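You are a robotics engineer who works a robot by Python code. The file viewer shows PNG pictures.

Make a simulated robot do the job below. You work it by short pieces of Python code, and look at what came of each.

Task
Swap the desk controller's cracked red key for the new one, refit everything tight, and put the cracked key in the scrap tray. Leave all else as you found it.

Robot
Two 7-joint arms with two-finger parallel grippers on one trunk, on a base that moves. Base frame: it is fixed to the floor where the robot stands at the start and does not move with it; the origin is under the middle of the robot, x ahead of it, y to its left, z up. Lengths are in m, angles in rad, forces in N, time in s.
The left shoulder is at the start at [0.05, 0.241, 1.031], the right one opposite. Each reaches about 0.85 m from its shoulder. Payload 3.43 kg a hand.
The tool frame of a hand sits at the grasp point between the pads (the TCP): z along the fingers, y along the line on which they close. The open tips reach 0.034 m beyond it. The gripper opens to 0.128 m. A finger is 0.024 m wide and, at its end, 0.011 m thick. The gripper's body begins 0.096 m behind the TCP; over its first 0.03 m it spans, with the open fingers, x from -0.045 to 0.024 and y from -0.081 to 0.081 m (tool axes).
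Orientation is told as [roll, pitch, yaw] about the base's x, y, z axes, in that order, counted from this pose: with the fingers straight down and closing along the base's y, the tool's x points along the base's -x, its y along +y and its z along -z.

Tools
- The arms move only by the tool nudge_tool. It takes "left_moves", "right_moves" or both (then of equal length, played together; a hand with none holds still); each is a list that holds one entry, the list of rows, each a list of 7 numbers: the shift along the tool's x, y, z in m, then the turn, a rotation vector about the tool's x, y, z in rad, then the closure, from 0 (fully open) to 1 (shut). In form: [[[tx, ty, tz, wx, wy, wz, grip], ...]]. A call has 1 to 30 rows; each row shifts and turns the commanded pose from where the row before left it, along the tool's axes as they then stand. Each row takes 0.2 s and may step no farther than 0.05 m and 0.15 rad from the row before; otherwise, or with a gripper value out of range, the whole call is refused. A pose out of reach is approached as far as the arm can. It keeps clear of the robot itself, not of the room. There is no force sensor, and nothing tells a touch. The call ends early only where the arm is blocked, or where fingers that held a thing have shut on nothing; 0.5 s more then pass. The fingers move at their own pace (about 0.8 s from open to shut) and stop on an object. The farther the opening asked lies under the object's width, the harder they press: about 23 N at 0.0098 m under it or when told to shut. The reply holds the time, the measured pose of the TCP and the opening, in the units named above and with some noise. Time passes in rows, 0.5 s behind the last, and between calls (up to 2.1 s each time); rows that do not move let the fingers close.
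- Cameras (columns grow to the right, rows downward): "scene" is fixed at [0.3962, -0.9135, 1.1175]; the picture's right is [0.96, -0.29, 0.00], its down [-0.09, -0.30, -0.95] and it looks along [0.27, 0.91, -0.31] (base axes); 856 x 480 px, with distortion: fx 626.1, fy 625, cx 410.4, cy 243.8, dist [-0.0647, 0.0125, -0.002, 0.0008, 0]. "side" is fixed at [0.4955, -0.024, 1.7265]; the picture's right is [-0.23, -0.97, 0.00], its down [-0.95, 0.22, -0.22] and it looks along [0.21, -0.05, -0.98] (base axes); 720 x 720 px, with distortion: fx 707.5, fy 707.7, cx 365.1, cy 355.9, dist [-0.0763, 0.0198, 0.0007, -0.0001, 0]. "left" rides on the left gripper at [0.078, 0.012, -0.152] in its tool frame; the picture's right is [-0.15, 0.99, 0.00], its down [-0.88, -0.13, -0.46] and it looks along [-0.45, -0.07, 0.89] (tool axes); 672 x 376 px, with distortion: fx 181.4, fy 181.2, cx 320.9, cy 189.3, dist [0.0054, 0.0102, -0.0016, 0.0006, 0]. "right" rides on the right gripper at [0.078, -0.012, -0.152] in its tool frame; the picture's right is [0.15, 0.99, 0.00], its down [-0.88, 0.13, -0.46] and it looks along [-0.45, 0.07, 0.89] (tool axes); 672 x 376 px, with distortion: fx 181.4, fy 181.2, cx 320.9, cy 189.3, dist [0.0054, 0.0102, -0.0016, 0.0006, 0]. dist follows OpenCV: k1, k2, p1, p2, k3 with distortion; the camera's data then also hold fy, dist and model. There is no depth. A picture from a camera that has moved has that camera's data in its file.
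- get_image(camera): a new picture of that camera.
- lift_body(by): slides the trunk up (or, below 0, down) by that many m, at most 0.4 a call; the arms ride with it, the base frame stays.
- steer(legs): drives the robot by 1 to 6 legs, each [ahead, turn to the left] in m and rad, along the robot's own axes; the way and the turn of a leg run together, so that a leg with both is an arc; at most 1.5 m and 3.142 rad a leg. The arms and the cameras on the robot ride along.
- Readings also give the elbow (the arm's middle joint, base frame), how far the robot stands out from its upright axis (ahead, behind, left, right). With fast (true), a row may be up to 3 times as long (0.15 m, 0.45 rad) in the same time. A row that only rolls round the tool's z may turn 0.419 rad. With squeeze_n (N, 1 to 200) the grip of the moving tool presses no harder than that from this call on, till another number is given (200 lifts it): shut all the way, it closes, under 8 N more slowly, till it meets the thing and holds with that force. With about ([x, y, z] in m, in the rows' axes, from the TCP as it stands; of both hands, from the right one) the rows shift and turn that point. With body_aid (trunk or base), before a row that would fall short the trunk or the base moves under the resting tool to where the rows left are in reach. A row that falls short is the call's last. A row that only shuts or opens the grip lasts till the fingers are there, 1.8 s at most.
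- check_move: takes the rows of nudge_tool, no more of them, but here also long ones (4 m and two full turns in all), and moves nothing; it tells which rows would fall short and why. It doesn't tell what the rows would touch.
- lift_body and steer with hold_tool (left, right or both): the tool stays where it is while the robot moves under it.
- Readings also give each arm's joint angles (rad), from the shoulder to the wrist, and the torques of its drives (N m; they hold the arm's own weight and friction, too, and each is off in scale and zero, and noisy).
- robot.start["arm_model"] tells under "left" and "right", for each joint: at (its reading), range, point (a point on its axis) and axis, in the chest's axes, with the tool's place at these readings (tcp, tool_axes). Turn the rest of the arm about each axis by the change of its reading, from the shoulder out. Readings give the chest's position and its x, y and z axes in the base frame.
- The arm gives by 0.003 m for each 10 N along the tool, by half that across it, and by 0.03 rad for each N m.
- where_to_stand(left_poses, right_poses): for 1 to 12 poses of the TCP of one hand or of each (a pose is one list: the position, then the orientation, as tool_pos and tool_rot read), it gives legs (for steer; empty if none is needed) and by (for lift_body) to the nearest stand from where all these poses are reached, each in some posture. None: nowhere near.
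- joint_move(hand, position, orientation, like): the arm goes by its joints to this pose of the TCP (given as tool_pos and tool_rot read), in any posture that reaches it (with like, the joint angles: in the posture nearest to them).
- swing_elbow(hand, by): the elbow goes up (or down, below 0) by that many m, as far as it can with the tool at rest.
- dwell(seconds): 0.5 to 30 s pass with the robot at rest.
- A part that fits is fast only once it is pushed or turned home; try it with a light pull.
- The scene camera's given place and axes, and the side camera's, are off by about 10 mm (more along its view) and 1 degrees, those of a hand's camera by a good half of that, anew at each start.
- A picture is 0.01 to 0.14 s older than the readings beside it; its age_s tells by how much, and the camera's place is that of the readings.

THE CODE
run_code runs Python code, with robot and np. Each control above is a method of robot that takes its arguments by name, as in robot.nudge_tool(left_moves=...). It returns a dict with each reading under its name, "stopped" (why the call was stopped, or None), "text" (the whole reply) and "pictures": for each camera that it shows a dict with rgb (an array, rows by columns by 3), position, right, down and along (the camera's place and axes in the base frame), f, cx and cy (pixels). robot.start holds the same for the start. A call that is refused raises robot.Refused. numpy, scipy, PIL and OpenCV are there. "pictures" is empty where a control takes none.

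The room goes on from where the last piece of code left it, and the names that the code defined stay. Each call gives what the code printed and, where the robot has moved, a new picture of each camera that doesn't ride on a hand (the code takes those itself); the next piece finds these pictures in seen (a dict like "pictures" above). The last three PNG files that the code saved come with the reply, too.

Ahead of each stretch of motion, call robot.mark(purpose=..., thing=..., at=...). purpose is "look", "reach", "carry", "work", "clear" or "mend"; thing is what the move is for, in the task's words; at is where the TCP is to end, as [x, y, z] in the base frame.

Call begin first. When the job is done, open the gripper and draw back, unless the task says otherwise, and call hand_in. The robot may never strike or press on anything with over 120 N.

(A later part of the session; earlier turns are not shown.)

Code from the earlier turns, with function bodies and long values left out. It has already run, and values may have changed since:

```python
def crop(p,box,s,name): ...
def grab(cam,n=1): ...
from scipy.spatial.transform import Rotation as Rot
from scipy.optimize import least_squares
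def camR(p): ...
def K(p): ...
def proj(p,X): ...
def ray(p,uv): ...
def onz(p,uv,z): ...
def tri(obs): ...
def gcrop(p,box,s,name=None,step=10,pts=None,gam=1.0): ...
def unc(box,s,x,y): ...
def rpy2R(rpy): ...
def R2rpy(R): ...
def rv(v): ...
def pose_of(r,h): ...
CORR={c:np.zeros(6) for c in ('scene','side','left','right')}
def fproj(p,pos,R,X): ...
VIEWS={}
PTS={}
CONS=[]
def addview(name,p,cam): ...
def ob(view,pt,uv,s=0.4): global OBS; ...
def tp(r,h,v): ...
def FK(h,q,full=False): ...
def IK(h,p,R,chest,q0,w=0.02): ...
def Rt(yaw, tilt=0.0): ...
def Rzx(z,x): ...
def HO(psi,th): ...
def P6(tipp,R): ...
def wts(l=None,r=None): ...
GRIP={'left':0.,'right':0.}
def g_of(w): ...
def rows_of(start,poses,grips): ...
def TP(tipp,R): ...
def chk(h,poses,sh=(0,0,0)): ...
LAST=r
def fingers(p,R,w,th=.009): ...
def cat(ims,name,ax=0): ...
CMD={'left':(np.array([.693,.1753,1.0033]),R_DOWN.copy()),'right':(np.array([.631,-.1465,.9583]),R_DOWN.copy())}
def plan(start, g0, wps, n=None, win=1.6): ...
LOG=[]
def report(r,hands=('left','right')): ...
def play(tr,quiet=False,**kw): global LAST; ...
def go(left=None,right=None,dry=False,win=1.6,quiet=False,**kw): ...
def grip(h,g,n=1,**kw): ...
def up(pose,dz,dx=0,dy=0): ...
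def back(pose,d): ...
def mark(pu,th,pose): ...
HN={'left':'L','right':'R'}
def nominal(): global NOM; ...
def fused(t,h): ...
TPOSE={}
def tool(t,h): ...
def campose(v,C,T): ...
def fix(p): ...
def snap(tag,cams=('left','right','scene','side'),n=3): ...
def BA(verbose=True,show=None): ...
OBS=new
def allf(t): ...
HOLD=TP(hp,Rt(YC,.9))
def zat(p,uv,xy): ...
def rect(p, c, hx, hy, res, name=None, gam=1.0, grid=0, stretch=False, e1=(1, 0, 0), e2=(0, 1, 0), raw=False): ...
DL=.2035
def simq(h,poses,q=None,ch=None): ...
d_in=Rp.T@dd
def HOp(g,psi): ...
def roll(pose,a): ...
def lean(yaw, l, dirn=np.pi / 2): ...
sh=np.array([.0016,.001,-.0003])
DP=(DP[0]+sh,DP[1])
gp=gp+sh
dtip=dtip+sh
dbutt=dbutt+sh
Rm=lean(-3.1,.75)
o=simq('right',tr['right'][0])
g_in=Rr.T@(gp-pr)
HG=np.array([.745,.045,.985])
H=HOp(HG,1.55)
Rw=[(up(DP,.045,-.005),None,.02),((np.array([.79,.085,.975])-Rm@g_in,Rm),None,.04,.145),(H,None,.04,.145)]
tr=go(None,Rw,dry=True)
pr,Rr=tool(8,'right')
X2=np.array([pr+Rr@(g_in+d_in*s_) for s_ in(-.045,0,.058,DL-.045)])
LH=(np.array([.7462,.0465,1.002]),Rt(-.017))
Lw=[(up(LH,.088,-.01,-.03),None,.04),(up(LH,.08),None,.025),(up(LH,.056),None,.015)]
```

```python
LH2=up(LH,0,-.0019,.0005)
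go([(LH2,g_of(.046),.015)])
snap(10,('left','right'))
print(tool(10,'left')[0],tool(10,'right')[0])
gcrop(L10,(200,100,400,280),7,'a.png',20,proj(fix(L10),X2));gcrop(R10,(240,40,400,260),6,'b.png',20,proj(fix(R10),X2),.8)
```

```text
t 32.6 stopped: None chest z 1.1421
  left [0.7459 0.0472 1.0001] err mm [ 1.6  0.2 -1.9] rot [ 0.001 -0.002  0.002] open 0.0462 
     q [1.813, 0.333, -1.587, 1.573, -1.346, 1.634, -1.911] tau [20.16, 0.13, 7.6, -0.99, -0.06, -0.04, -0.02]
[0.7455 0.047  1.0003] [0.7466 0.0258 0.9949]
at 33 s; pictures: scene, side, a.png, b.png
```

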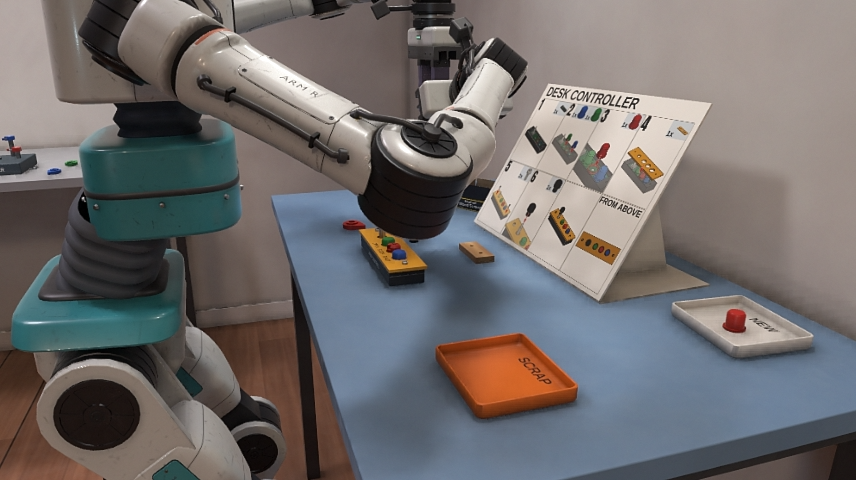

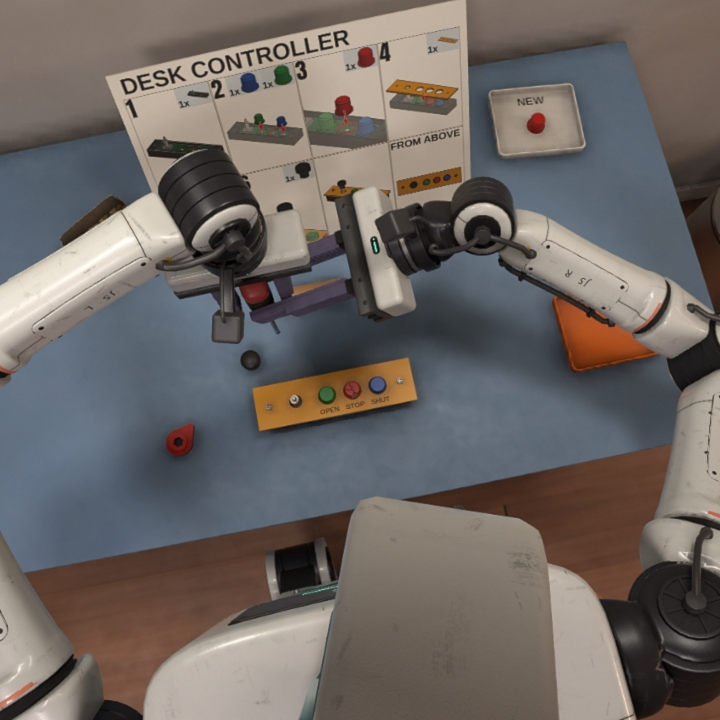

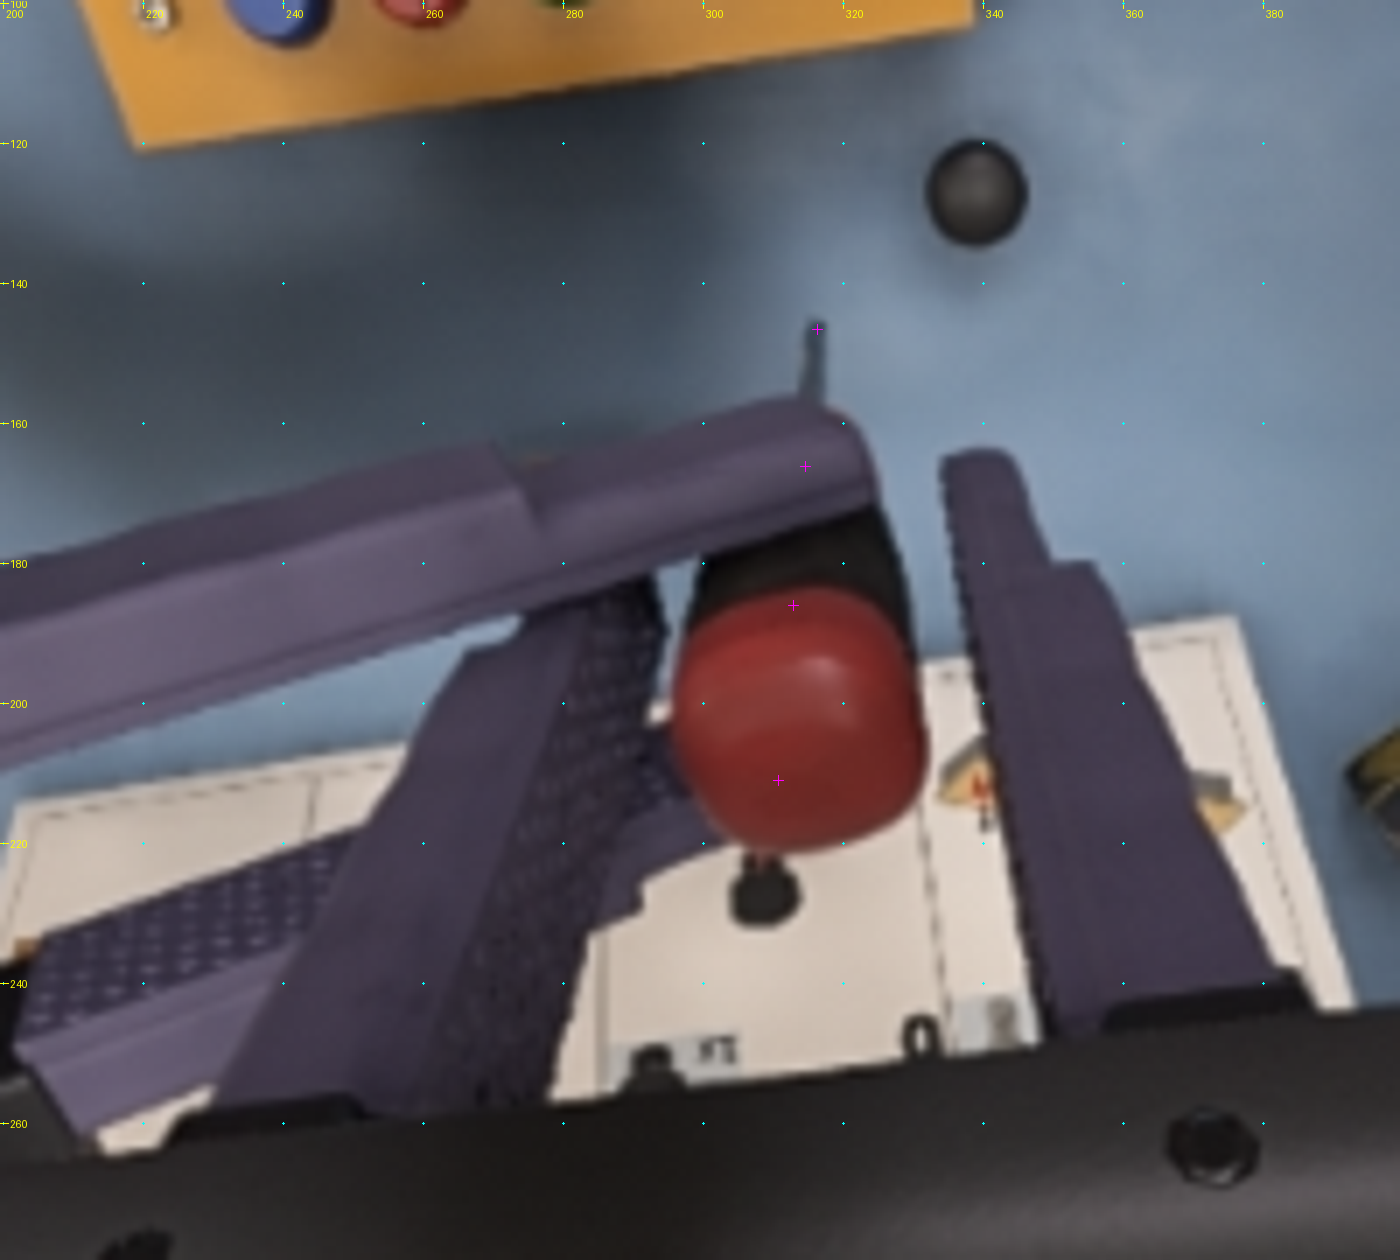

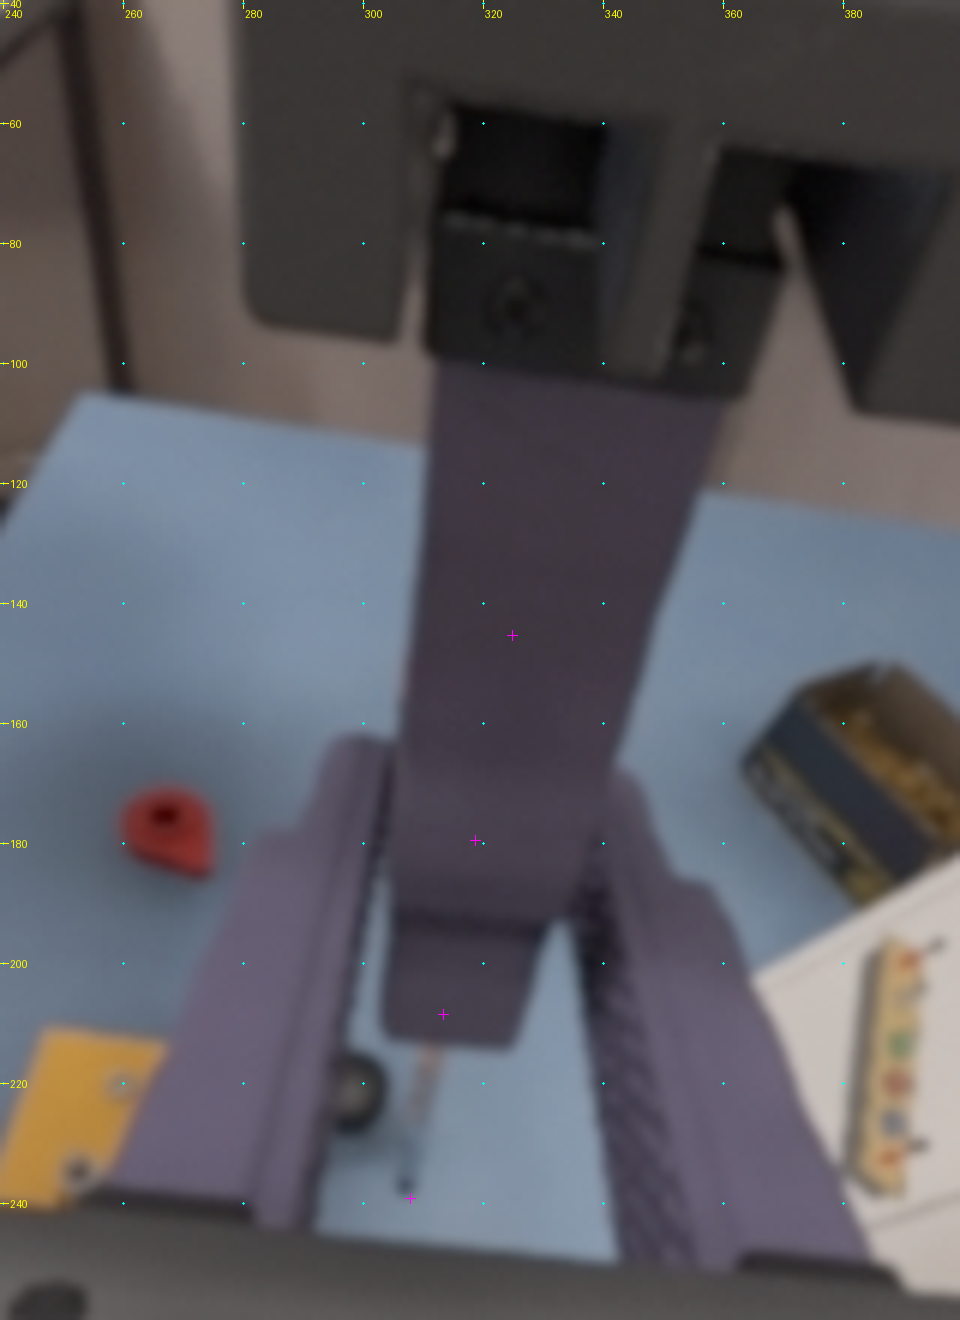

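```python
grip('left',1.)
snap(11,('left','right'),2)
mark('clear','screwdriver',back(H,.05))
grip('right',g_of(.058),quiet=True);report(LAST)
assert LAST['left_opening']>.028
TIP=np.array([0,0,.1745])
def DT(tip,yaw):
    R=Rt(yaw);return (np.array(tip,float)-R@TIP,R)
scL=PTS['scL6'].copy();scR=PTS['scR6'].copy();scL[2]=scR[2]=.8144
YAW=-1.2
T1=DT(scL+[-.001,0,.007],YAW)
Rw=[(back(H,.05),None,.025),(up(back(HOLD,.03),.035,.005),g_of(.08),.04),(HOLD,g_of(.074),.02)]
n=plan(CMD['right'],GRIP['right'],Rw);trR=plan(CMD['right'],GRIP['right'],Rw,n)
Lw=[(T1,None,.03,.14)];m=plan(CMD['left'],1,Lw);trL=plan(CMD['left'],1,Lw,m)
def pad(h,tr,before,total):
    P_,G=tr;P_=[CMD[h]]*before+list(P_);G=[GRIP[h]]*before+list(G);k=total-len(P_);return P_+[P_[-1]]*k,G+[G[-1]]*k
tot=max(n,m+3);print(n,m)
mark('carry','screwdriver to the left screw',T1)
play({'left':pad('left',trL,3,tot),'right':pad('right',trR,0,tot)})
mark('reach','desk controller',HOLD)
grip('right',1.)
snap(12)
def tipw(t):
    p,R=tool(t,'left');return p+R@TIP
def zoom(t,c,cams='LRSC',half=16,s=12,pts=None,name='a.png',gam=.8):
    ims=[]
    for k in cams:
        v=VIEWS.get(k+str(t))
        if v is None: continue
        f=fix(v);u=proj(f,c)[0].round().astype(int)
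        ims.append(gcrop(v,(u[0]-half,u[1]-half,u[0]+half,u[1]+half),s,None,10,None if pts is None else proj(f,pts),gam))
    return cat(ims,name)
print(tipw(12))
zoom(12,scL,half=18,s=14,cams='LRS',pts=[scL,tipw(12)])
gcrop(L12,(200,60,440,260),6,'b.png',20);gcrop(R12,(240,0,440,230),5,'c.png',20,None,.8)
```

```text
t 33.7 stopped: None chest z 1.1421
  left [0.7453 0.0479 1.0016] err mm [ 1.   0.9 -0.4] rot [ 0.003 -0.004  0.004] open 0.0289 
     q [1.813, 0.333, -1.587, 1.573, -1.344, 1.635, -1.911] tau [20.9, -0.31, 8.05, -0.6, 0.17, -0.11, 0.09]
t 34.5 stopped: None chest z 1.1421
  left [0.7452 0.0477 1.0012] err mm [ 0.9  0.7 -0.8] rot [ 0.004 -0.001  0.004] open 0.0289 
     q [1.813, 0.333, -1.588, 1.573, -1.344, 1.635, -1.911] tau [20.94, -0.37, 8.19, -0.89, 0.02, 0.07, 0.05]
  right [0.7461 0.0252 0.9945] err mm [ 1.5  0.7 -1. ] rot [ 0.001 -0.     0.002] open 0.0579 
     q [0.983, 0.651, -0.967, 1.806, -1.274, 0.92, -0.747] tau [12.84, 0.01, 6.22, 1.34, 0.29, -0.66, 0.26]
12 10
t 37.7 stopped: None chest z 1.1427
  left [0.6554 0.0806 0.996 ] err mm [1.7 0.3 0.1] rot [-0.004 -0.001 -0.001] open 0.0289 
     q [1.763, 0.515, -1.482, 1.993, -1.342, 1.665, -2.847] tau [17.59, -0.77, 7.56, -0.79, 0.04, 0.1, 0.09]
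  right [ 0.6488 -0.1055  0.8206] err mm [ 2.1 -0.7 -0.5] rot [0.    0.003 0.   ] open 0.0735 
     q [0.602, 1.077, -1.035, 2.033, -1.361, 0.815, -1.011] tau [8.39, 4.56, 5.43, 2.3, 0.27, -0.4, 0.27]
t 38.7 stopped: None chest z 1.1427
  right [ 0.6487 -0.1055  0.8207] err mm [ 2.  -0.7 -0.4] rot [0.004 0.004 0.004] open 0.0579 
     q [0.602, 1.077, -1.035, 2.033, -1.361, 0.815, -1.012] tau [7.91, 4.18, 5.36, 2.15, 0.25, -0.44, 0.26]
[0.6554 0.0789 0.8216]
at 39 s; pictures: scene, side, a.png, b.png, c.png
```

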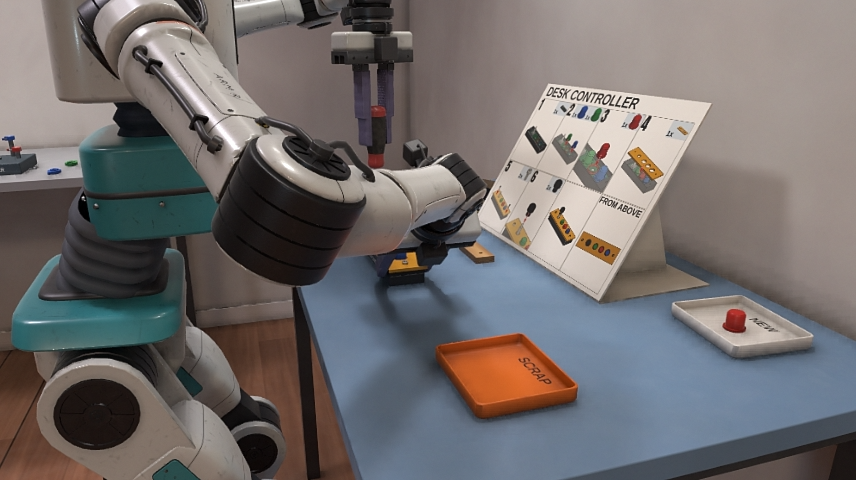

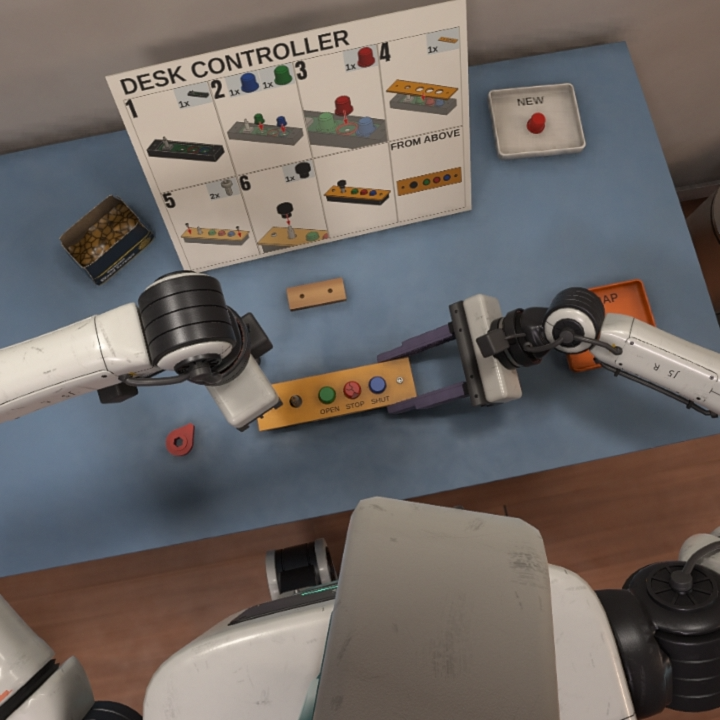

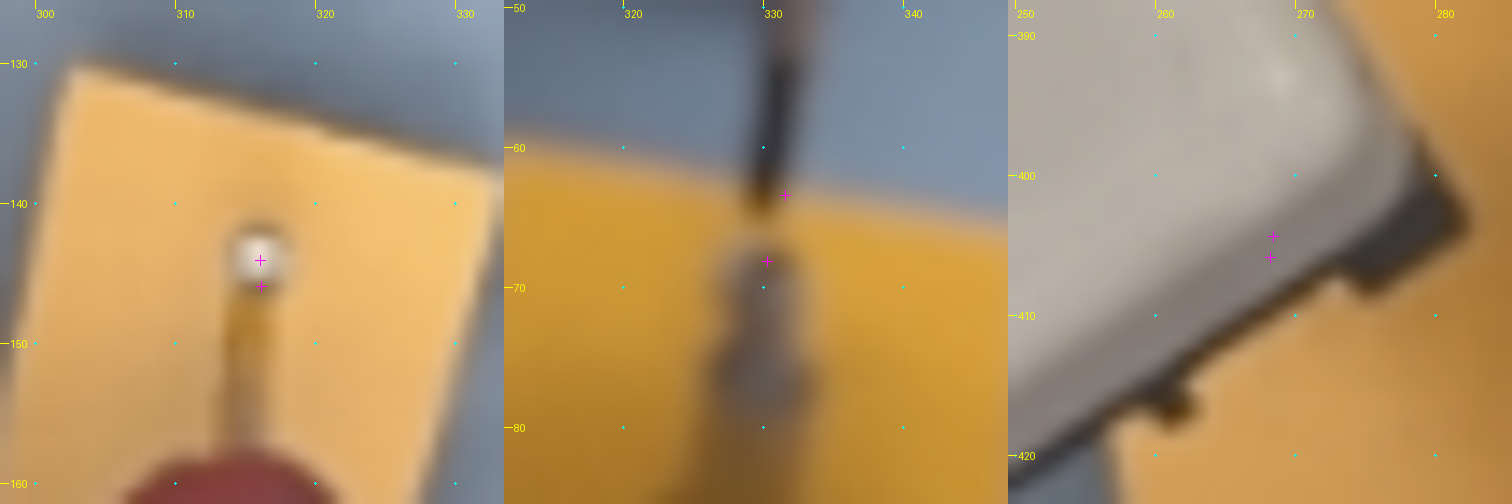

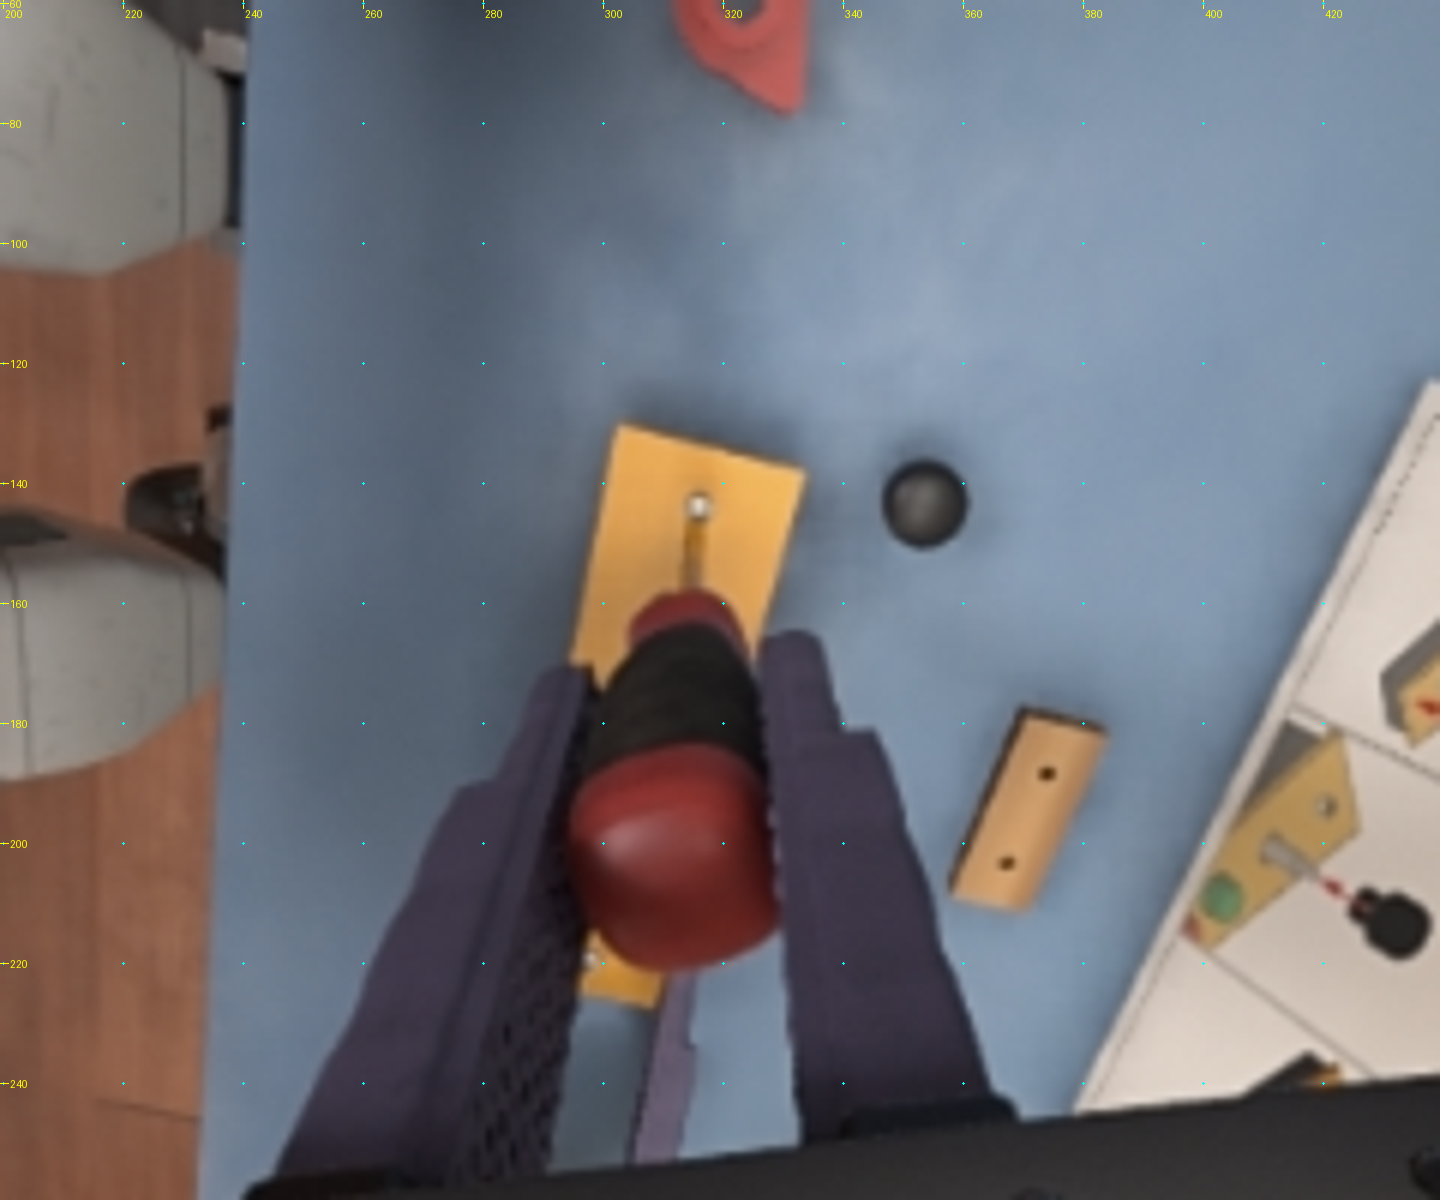

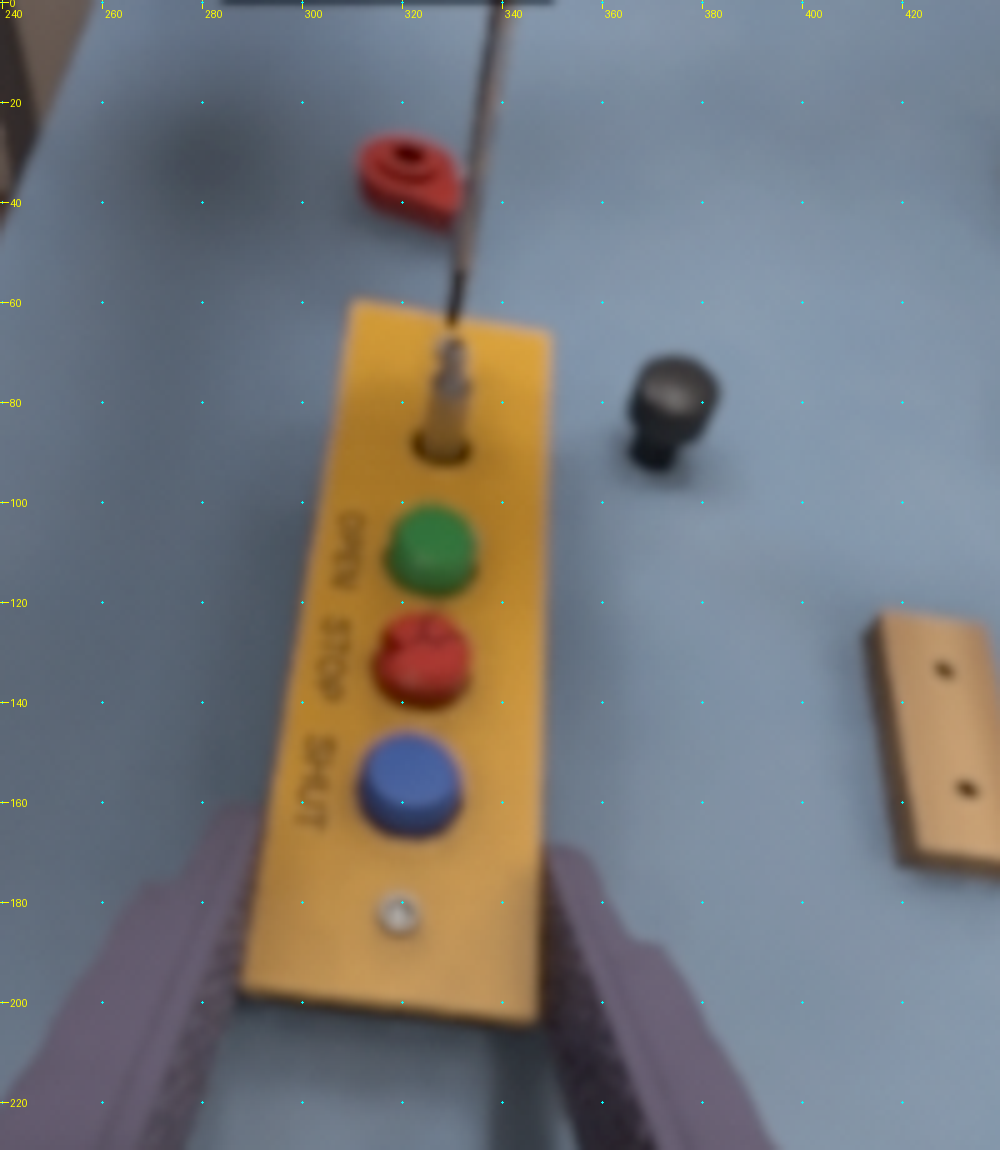

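```python
L12b=grab('left',8);R12b=grab('right',8);L12['rgb']=L12b['rgb'];R12['rgb']=R12b['rgb']
cat([gcrop(v,(290,135,340,225),10,None,10) for v in (L10,L11,L12)],'a.png')
pl,Rl=tool(12,'left');AX=np.array([pl+Rl@np.array([0,0,z]) for z in(-.03,0,.034,.06,.075,.1,.13,.16,.1745)])
cat([gcrop(C12,(350,95,405,175),12,None,10,proj(fix(C12),np.vstack([AX,fingers(pl,Rl,.030)]))),gcrop(R12,(315,0,350,80),12,None,10,proj(fix(R12),AX[3:])),gcrop(R11,(295,200,325,245),16,None,10,proj(fix(R11),[tipw(11)]))],'b.png')
```

```text
at 39 s; pictures: a.png, b.png
```

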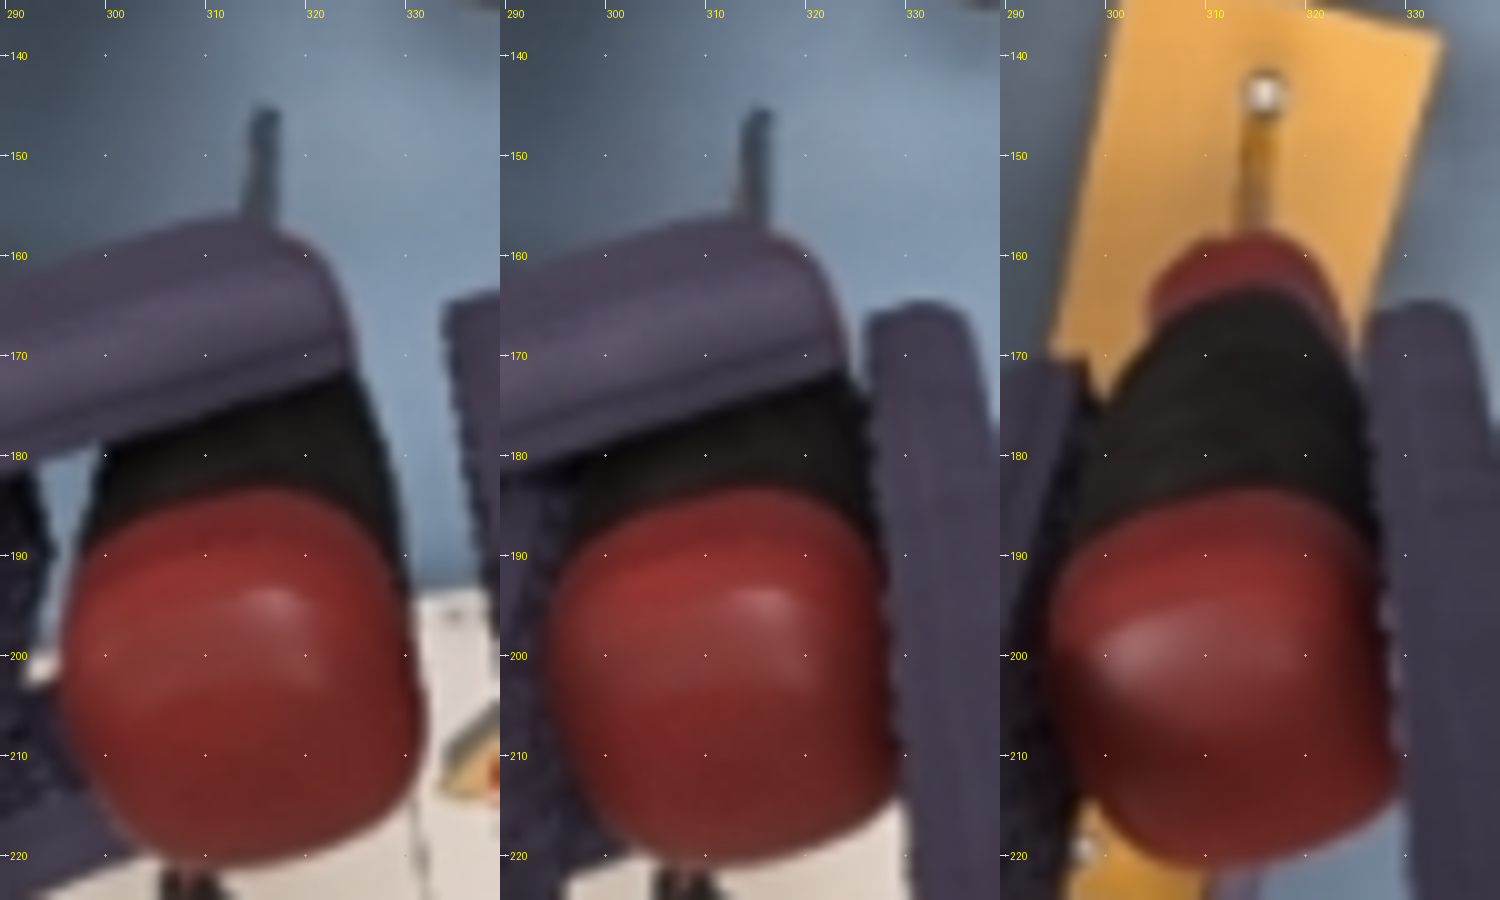

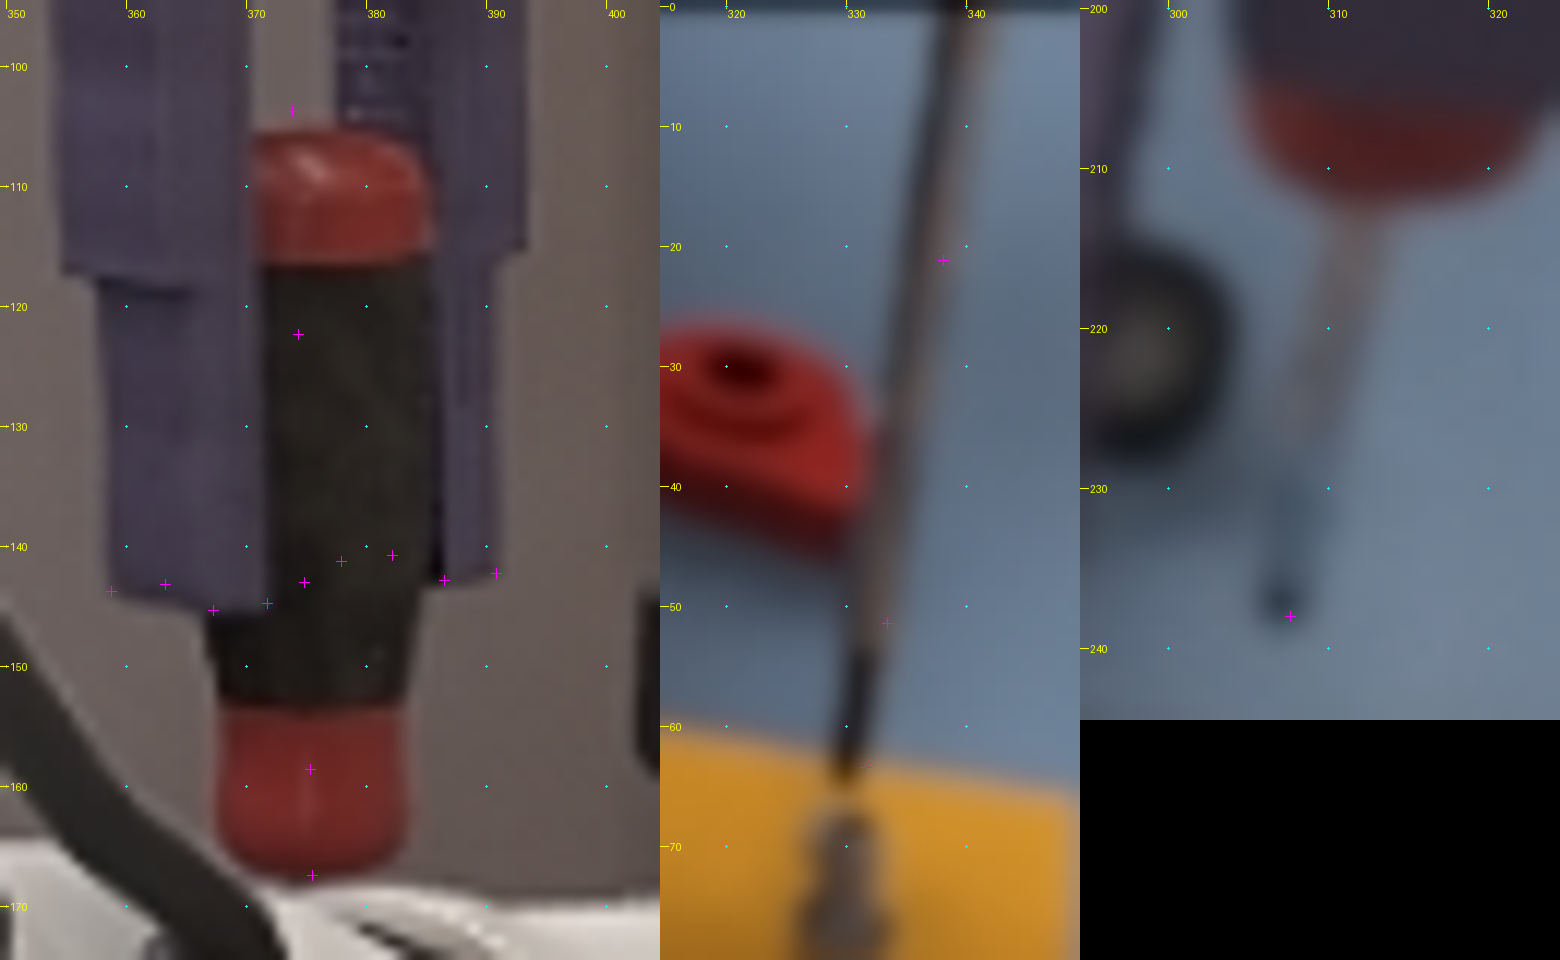

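```python
import inspect
def BA(verbose=False,show=None):
    nominal()
    cnt={}
    for o in OBS:
        if isinstance(o[1],str): cnt[o[1]]=cnt.get(o[1],0)+1
    names=sorted(n for n in cnt if cnt[n]>1)
    for n in names:
        if n not in PTS: PTS[n]=tri([(fix(VIEWS[o[0]]),o[2]) for o in OBS if o[1]==n])[0]
    cams=list(CORR);used=sorted({o[0] for o in OBS})
    def hand(o): return o[1][0] if not isinstance(o[1],str) else {'@':'left','#':'right'}.get(o[1][0])
    keys=sorted({(v[1:],VIEWS[v]['cam']) for v in used if VIEWS[v]['cam'] in HN}|{(o[0][1:],hand(o)) for o in OBS if hand(o)})
    F0={k:fused(*k) for k in keys}
    x0=np.r_[np.concatenate([CORR[c] for c in cams]),np.zeros(6*len(keys)),np.concatenate([PTS[n] for n in names])]
    per={v:[o for o in OBS if o[0]==v and (not isinstance(o[1],str) or o[1] in names)] for v in used}
    sig={'scene':[.008,.008,.015]+[.012]*3,'side':[.008,.008,.015]+[.012]*3,'left':[.004,.004,.007]+[.007]*3,'right':[.004,.004,.007]+[.007]*3}
    def f(x,sh=False):
        C={c:x[6*i:6*i+6] for i,c in enumerate(cams)};D=x[24:24+6*len(keys)].reshape(-1,6);DR=Rot.from_rotvec(D[:,3:]).as_matrix()
        T={k:(F0[k][0]+D[i,:3],DR[i]@F0[k][1]) for i,k in enumerate(keys)}
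        Q=dict(zip(names,x[24+6*len(keys):].reshape(-1,3)));res=[C[c]/sig[c] for c in cams]+[(D/np.array([.0004]*3+[.001]*3)).ravel()]
        for v in used:
            if not per[v]: continue
            X=[]
            for o in per[v]:
                q=Q[o[1]] if isinstance(o[1],str) else o[1][1];h=hand(o)
                X.append(q if h is None else T[v[1:],h][0]+T[v[1:],h][1]@q)
            e=fproj(VIEWS[v],*campose(v,C,lambda t,h:T[t,h]),np.array(X))-np.array([o[2] for o in per[v]])
            res.append((e/np.array([o[3] for o in per[v]])[:,None]).ravel())
            if sh:
                bad=[(o[1],ee.round(1).tolist()) for o,ee in zip(per[v],e) if np.abs(ee).max()>2*o[3]]
                if bad: print(v,bad)
        for g in CONS: res.append(np.atleast_1d(g(Q)))
        return (C,T,Q) if sh else np.concatenate(res)
    s=least_squares(f,x0,x_scale=1e-3,loss='soft_l1',f_scale=2,ftol=1e-6)
    C,T,Q=f(s.x,True);CORR.update(C);PTS.update(Q);TPOSE.update(T)
    sd=np.sqrt(np.diag(np.linalg.inv(s.jac.T@s.jac)))
    if verbose:
        for i,c in enumerate(cams): print(c,CORR[c],'+-',sd[6*i:6*i+6])
    for n,e in zip(names,sd[24+6*len(keys):].reshape(-1,3)):
        if show and n in show: print(n,PTS[n],'+-',(e*1000).round(1))
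OBS=[o for o in OBS if not(o[0]=='R2' and not isinstance(o[1],str) and o[1][0]=='left')]
PTS['@tip']=TIP.copy();PTS['@neck']=np.array([0,0,.066])
ob('L11','@tip',(315.6,145.4),.3);ob('R11','@tip',(307,238.3),.5);ob('R12','@tip',(329.7,65.3),.4)
for k,xy in dict(plNL12=(617,423),plFL12=(806,472),scL12=(699,505.5),hL=(1047,774),hR=(1007,863),manL=(1431,379),scR12=(589,959)).items(): ob('L12',k,unc((200,60),6,*xy),.5 if k in('scR12','manL') else .25)
for k,xy in dict(plNL12=(351,298),plFL12=(554,332),plFR12=(538,1023),plNR12=(239,987),scR12=(398,913),hL=(944.5,670),hR=(966.5,789),cam=(408,153)).items(): ob('R12',k,unc((240,0),5,*xy),.35)
ob('C12',('left',(-.012,-.015,.034)),(371.5,145.2),.5)
gcrop(S12,(230,330,440,460),7,'a.png',0)
gcrop(R11,(280,150,360,245),12,'b.png',10,proj(fix(R11),allf(11)))
```

```text
at 39 s; pictures: a.png, b.png
```

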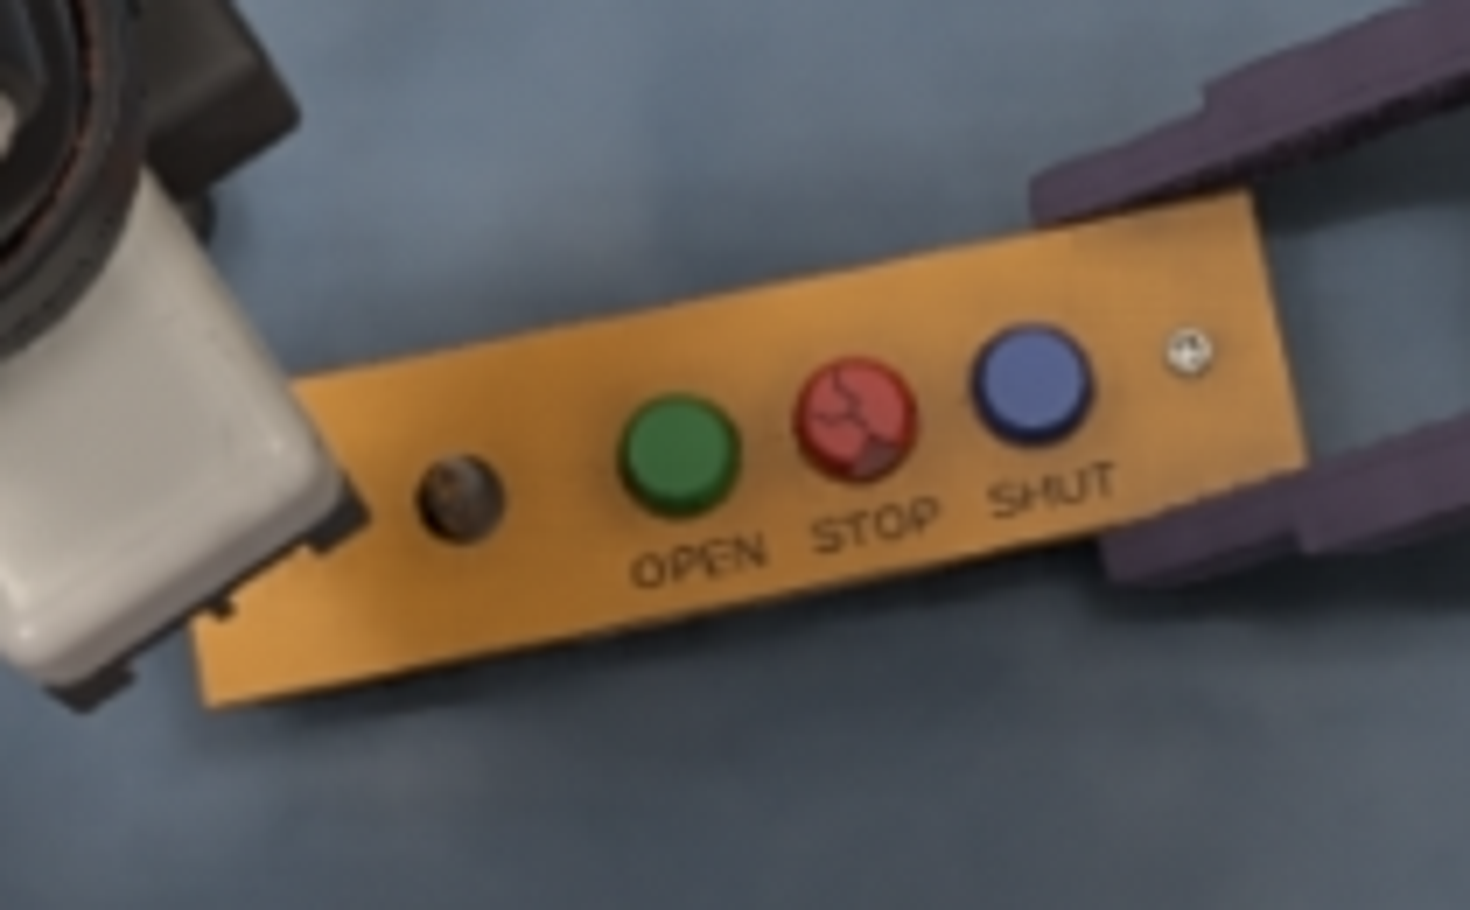

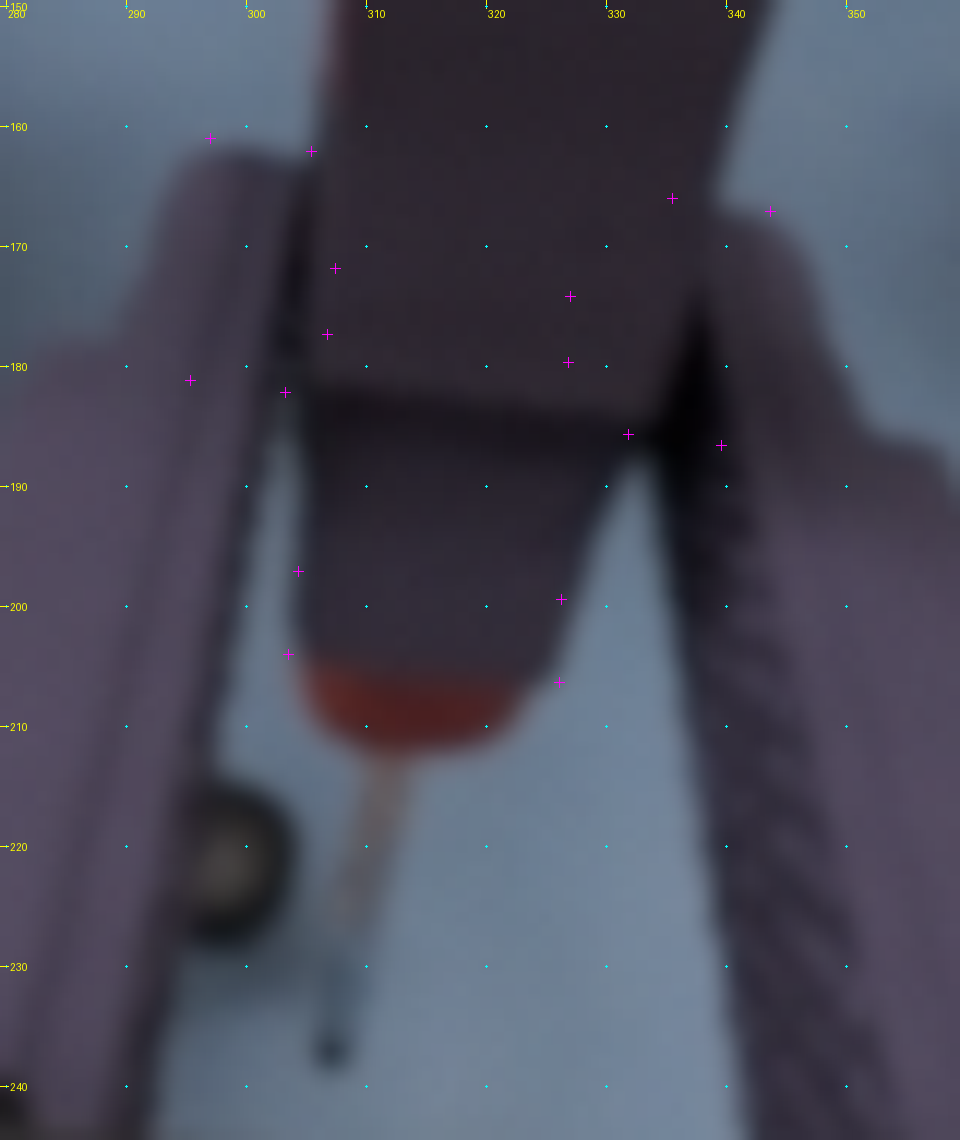

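```python
OBS=[(o[0],o[1][:-2]+'6',o[2],o[3]) if isinstance(o[1],str) and o[1].endswith('12') else o for o in OBS]
ob('R11',('left',(0,-.024,.034)),(314.6,205.7),.4)
BA(True,['@tip','scL6','scR6','hL','hR','plNL6'])
TIP=PTS['@tip'].copy();print(tipw(12),tipw(12)-PTS['scL6'],'cmd tip',CMD['left'][0]+CMD['left'][1]@TIP)
```

```text
S0 [(('right', (-0.012, -0.069, 0.034)), [-2.1, -0.4])]
scene [ 0.0012 -0.0024 -0.0123  0.0014 -0.0155 -0.0156] +- [0.0014 0.0012 0.0015 0.0012 0.0014 0.0015]
side [-0.0022  0.0058 -0.0082 -0.0011  0.0093  0.0011] +- [0.0024 0.0024 0.0012 0.0026 0.0025 0.0013]
left [ 0.0074 -0.0033  0.0002  0.0054 -0.0012 -0.0066] +- [0.0005 0.0005 0.0005 0.0016 0.0013 0.0013]
right [ 0.0008 -0.001   0.0009  0.0118 -0.0032 -0.0111] +- [0.0004 0.0004 0.0005 0.0015 0.0014 0.0014]
@tip [ 0.0007 -0.0009  0.1771] +- [0.5 0.5 0.7]
hL [0.8006 0.0072 0.7905] +- [0.3 0.3 0.4]
hR [ 0.7992 -0.0329  0.7905] +- [0.4 0.3 0.4]
plNL6 [0.6259 0.0994 0.8105] +- [0.3 0.3 0.4]
scL6 [0.6545 0.0805 0.8135] +- [0.3 0.3 0.4]
scR6 [ 0.6494 -0.0955  0.8136] +- [0.3 0.4 0.4]
[0.6543 0.0794 0.8188] [-0.0002 -0.0011  0.0052] cmd tip [0.6526 0.0806 0.8188]
at 39 s; pictures: none, as the robot has not moved
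```

```python
def Jw(h,r):
    q=np.array(r[h+'_joint angles']);p,R,ps,ax_=FK(h,q,True);return p,R,ps,ax_
def force(h,r,r0,pt=None):
    p,R,ps,ax_=Jw(h,r);c=p+R@(TIP if pt is None else np.array(pt))
    J=np.cross(ax_,c-ps);d=np.array(r[h+'_joint torques'])-np.array(r0[h+'_joint torques'])
    W=1/np.array([1,1,.5,.4,.12,.2,.1])
    return -np.linalg.lstsq(J*W[:,None],d*W,rcond=None)[0]
FREE=LAST
def ctip(): return CMD['left'][0]+CMD['left'][1]@TIP
def rtip(r=None):
    p,R=pose_of(r or LAST,'left');return p+R@TIP
def tstat(): print('tip',rtip(),'cmd',ctip(),'F',force('left',LAST,FREE).round(1),'yaw %.3f'%YAW,'q7',LAST['left_joint angles'][6],'tau7',LAST['left_joint torques'][6],'open',LAST['left_opening'],'rot',Rot.from_matrix(pose_of(LAST,'left')[1]@CMD['left'][1].T).as_rotvec().round(3))
def turn(a,rate=.36,ease=True):
    global LAST,YAW
    n=int(np.ceil(abs(a)/rate));w=np.ones(n)
    if ease and n>2: w=np.r_[.5,np.ones(n-1),.5]
    w=w/w.sum()*a;t=ctip()
    r=robot.nudge_tool(left_moves=[[[0,0,0,0,0,float(-x),1.] for x in w]],about=[float(v) for v in TIP]);LAST=r
    YAW+=a;CMD['left']=DT(t,YAW);LOG.append(({k_:v for k_,v in r.items() if k_!='pictures'},dict(CMD)))
    if r['stopped']: print(r['text']);raise RuntimeError('stopped')
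    tstat()
scL=PTS['scL6'].copy();scR=PTS['scR6'].copy();scL[2]=scR[2]=.814
T=DT((.6531,.0813,.8095),YAW)
mark('work','left screw',T)
go([(DT((.6531,.0813,.816),YAW),None,.003),(T,None,.003)],win=1);tstat()
snap(13,('left','right'),6)
print(tipw(13))
cat([zoom(13,scL,'LR',14,20,[scL,tipw(13)],None),zoom(12,scL,'LR',14,20,[scL,tipw(12)],None)],'a.png',1)
```

```text
t 40.1 stopped: None chest z 1.1427
  left [0.6551 0.0805 0.988 ] err mm [ 0.9 -0.4  1.4] rot [ 0.003 -0.007  0.   ] open 0.0289 
     q [1.752, 0.515, -1.491, 2.004, -1.363, 1.658, -2.84] tau [15.41, -1.15, 5.63, -0.57, 0.31, -0.21, 0.01]
tip [0.6551 0.0813 0.8109] cmd [0.6531 0.0813 0.8095] F [0.6 0.6 8. ] yaw -1.200 q7 -2.84 tau7 0.01 open 0.0289 rot [ 0.003 -0.007  0.   ]
[0.6547 0.081  0.8114]
at 40 s; pictures: scene, side, a.png
```

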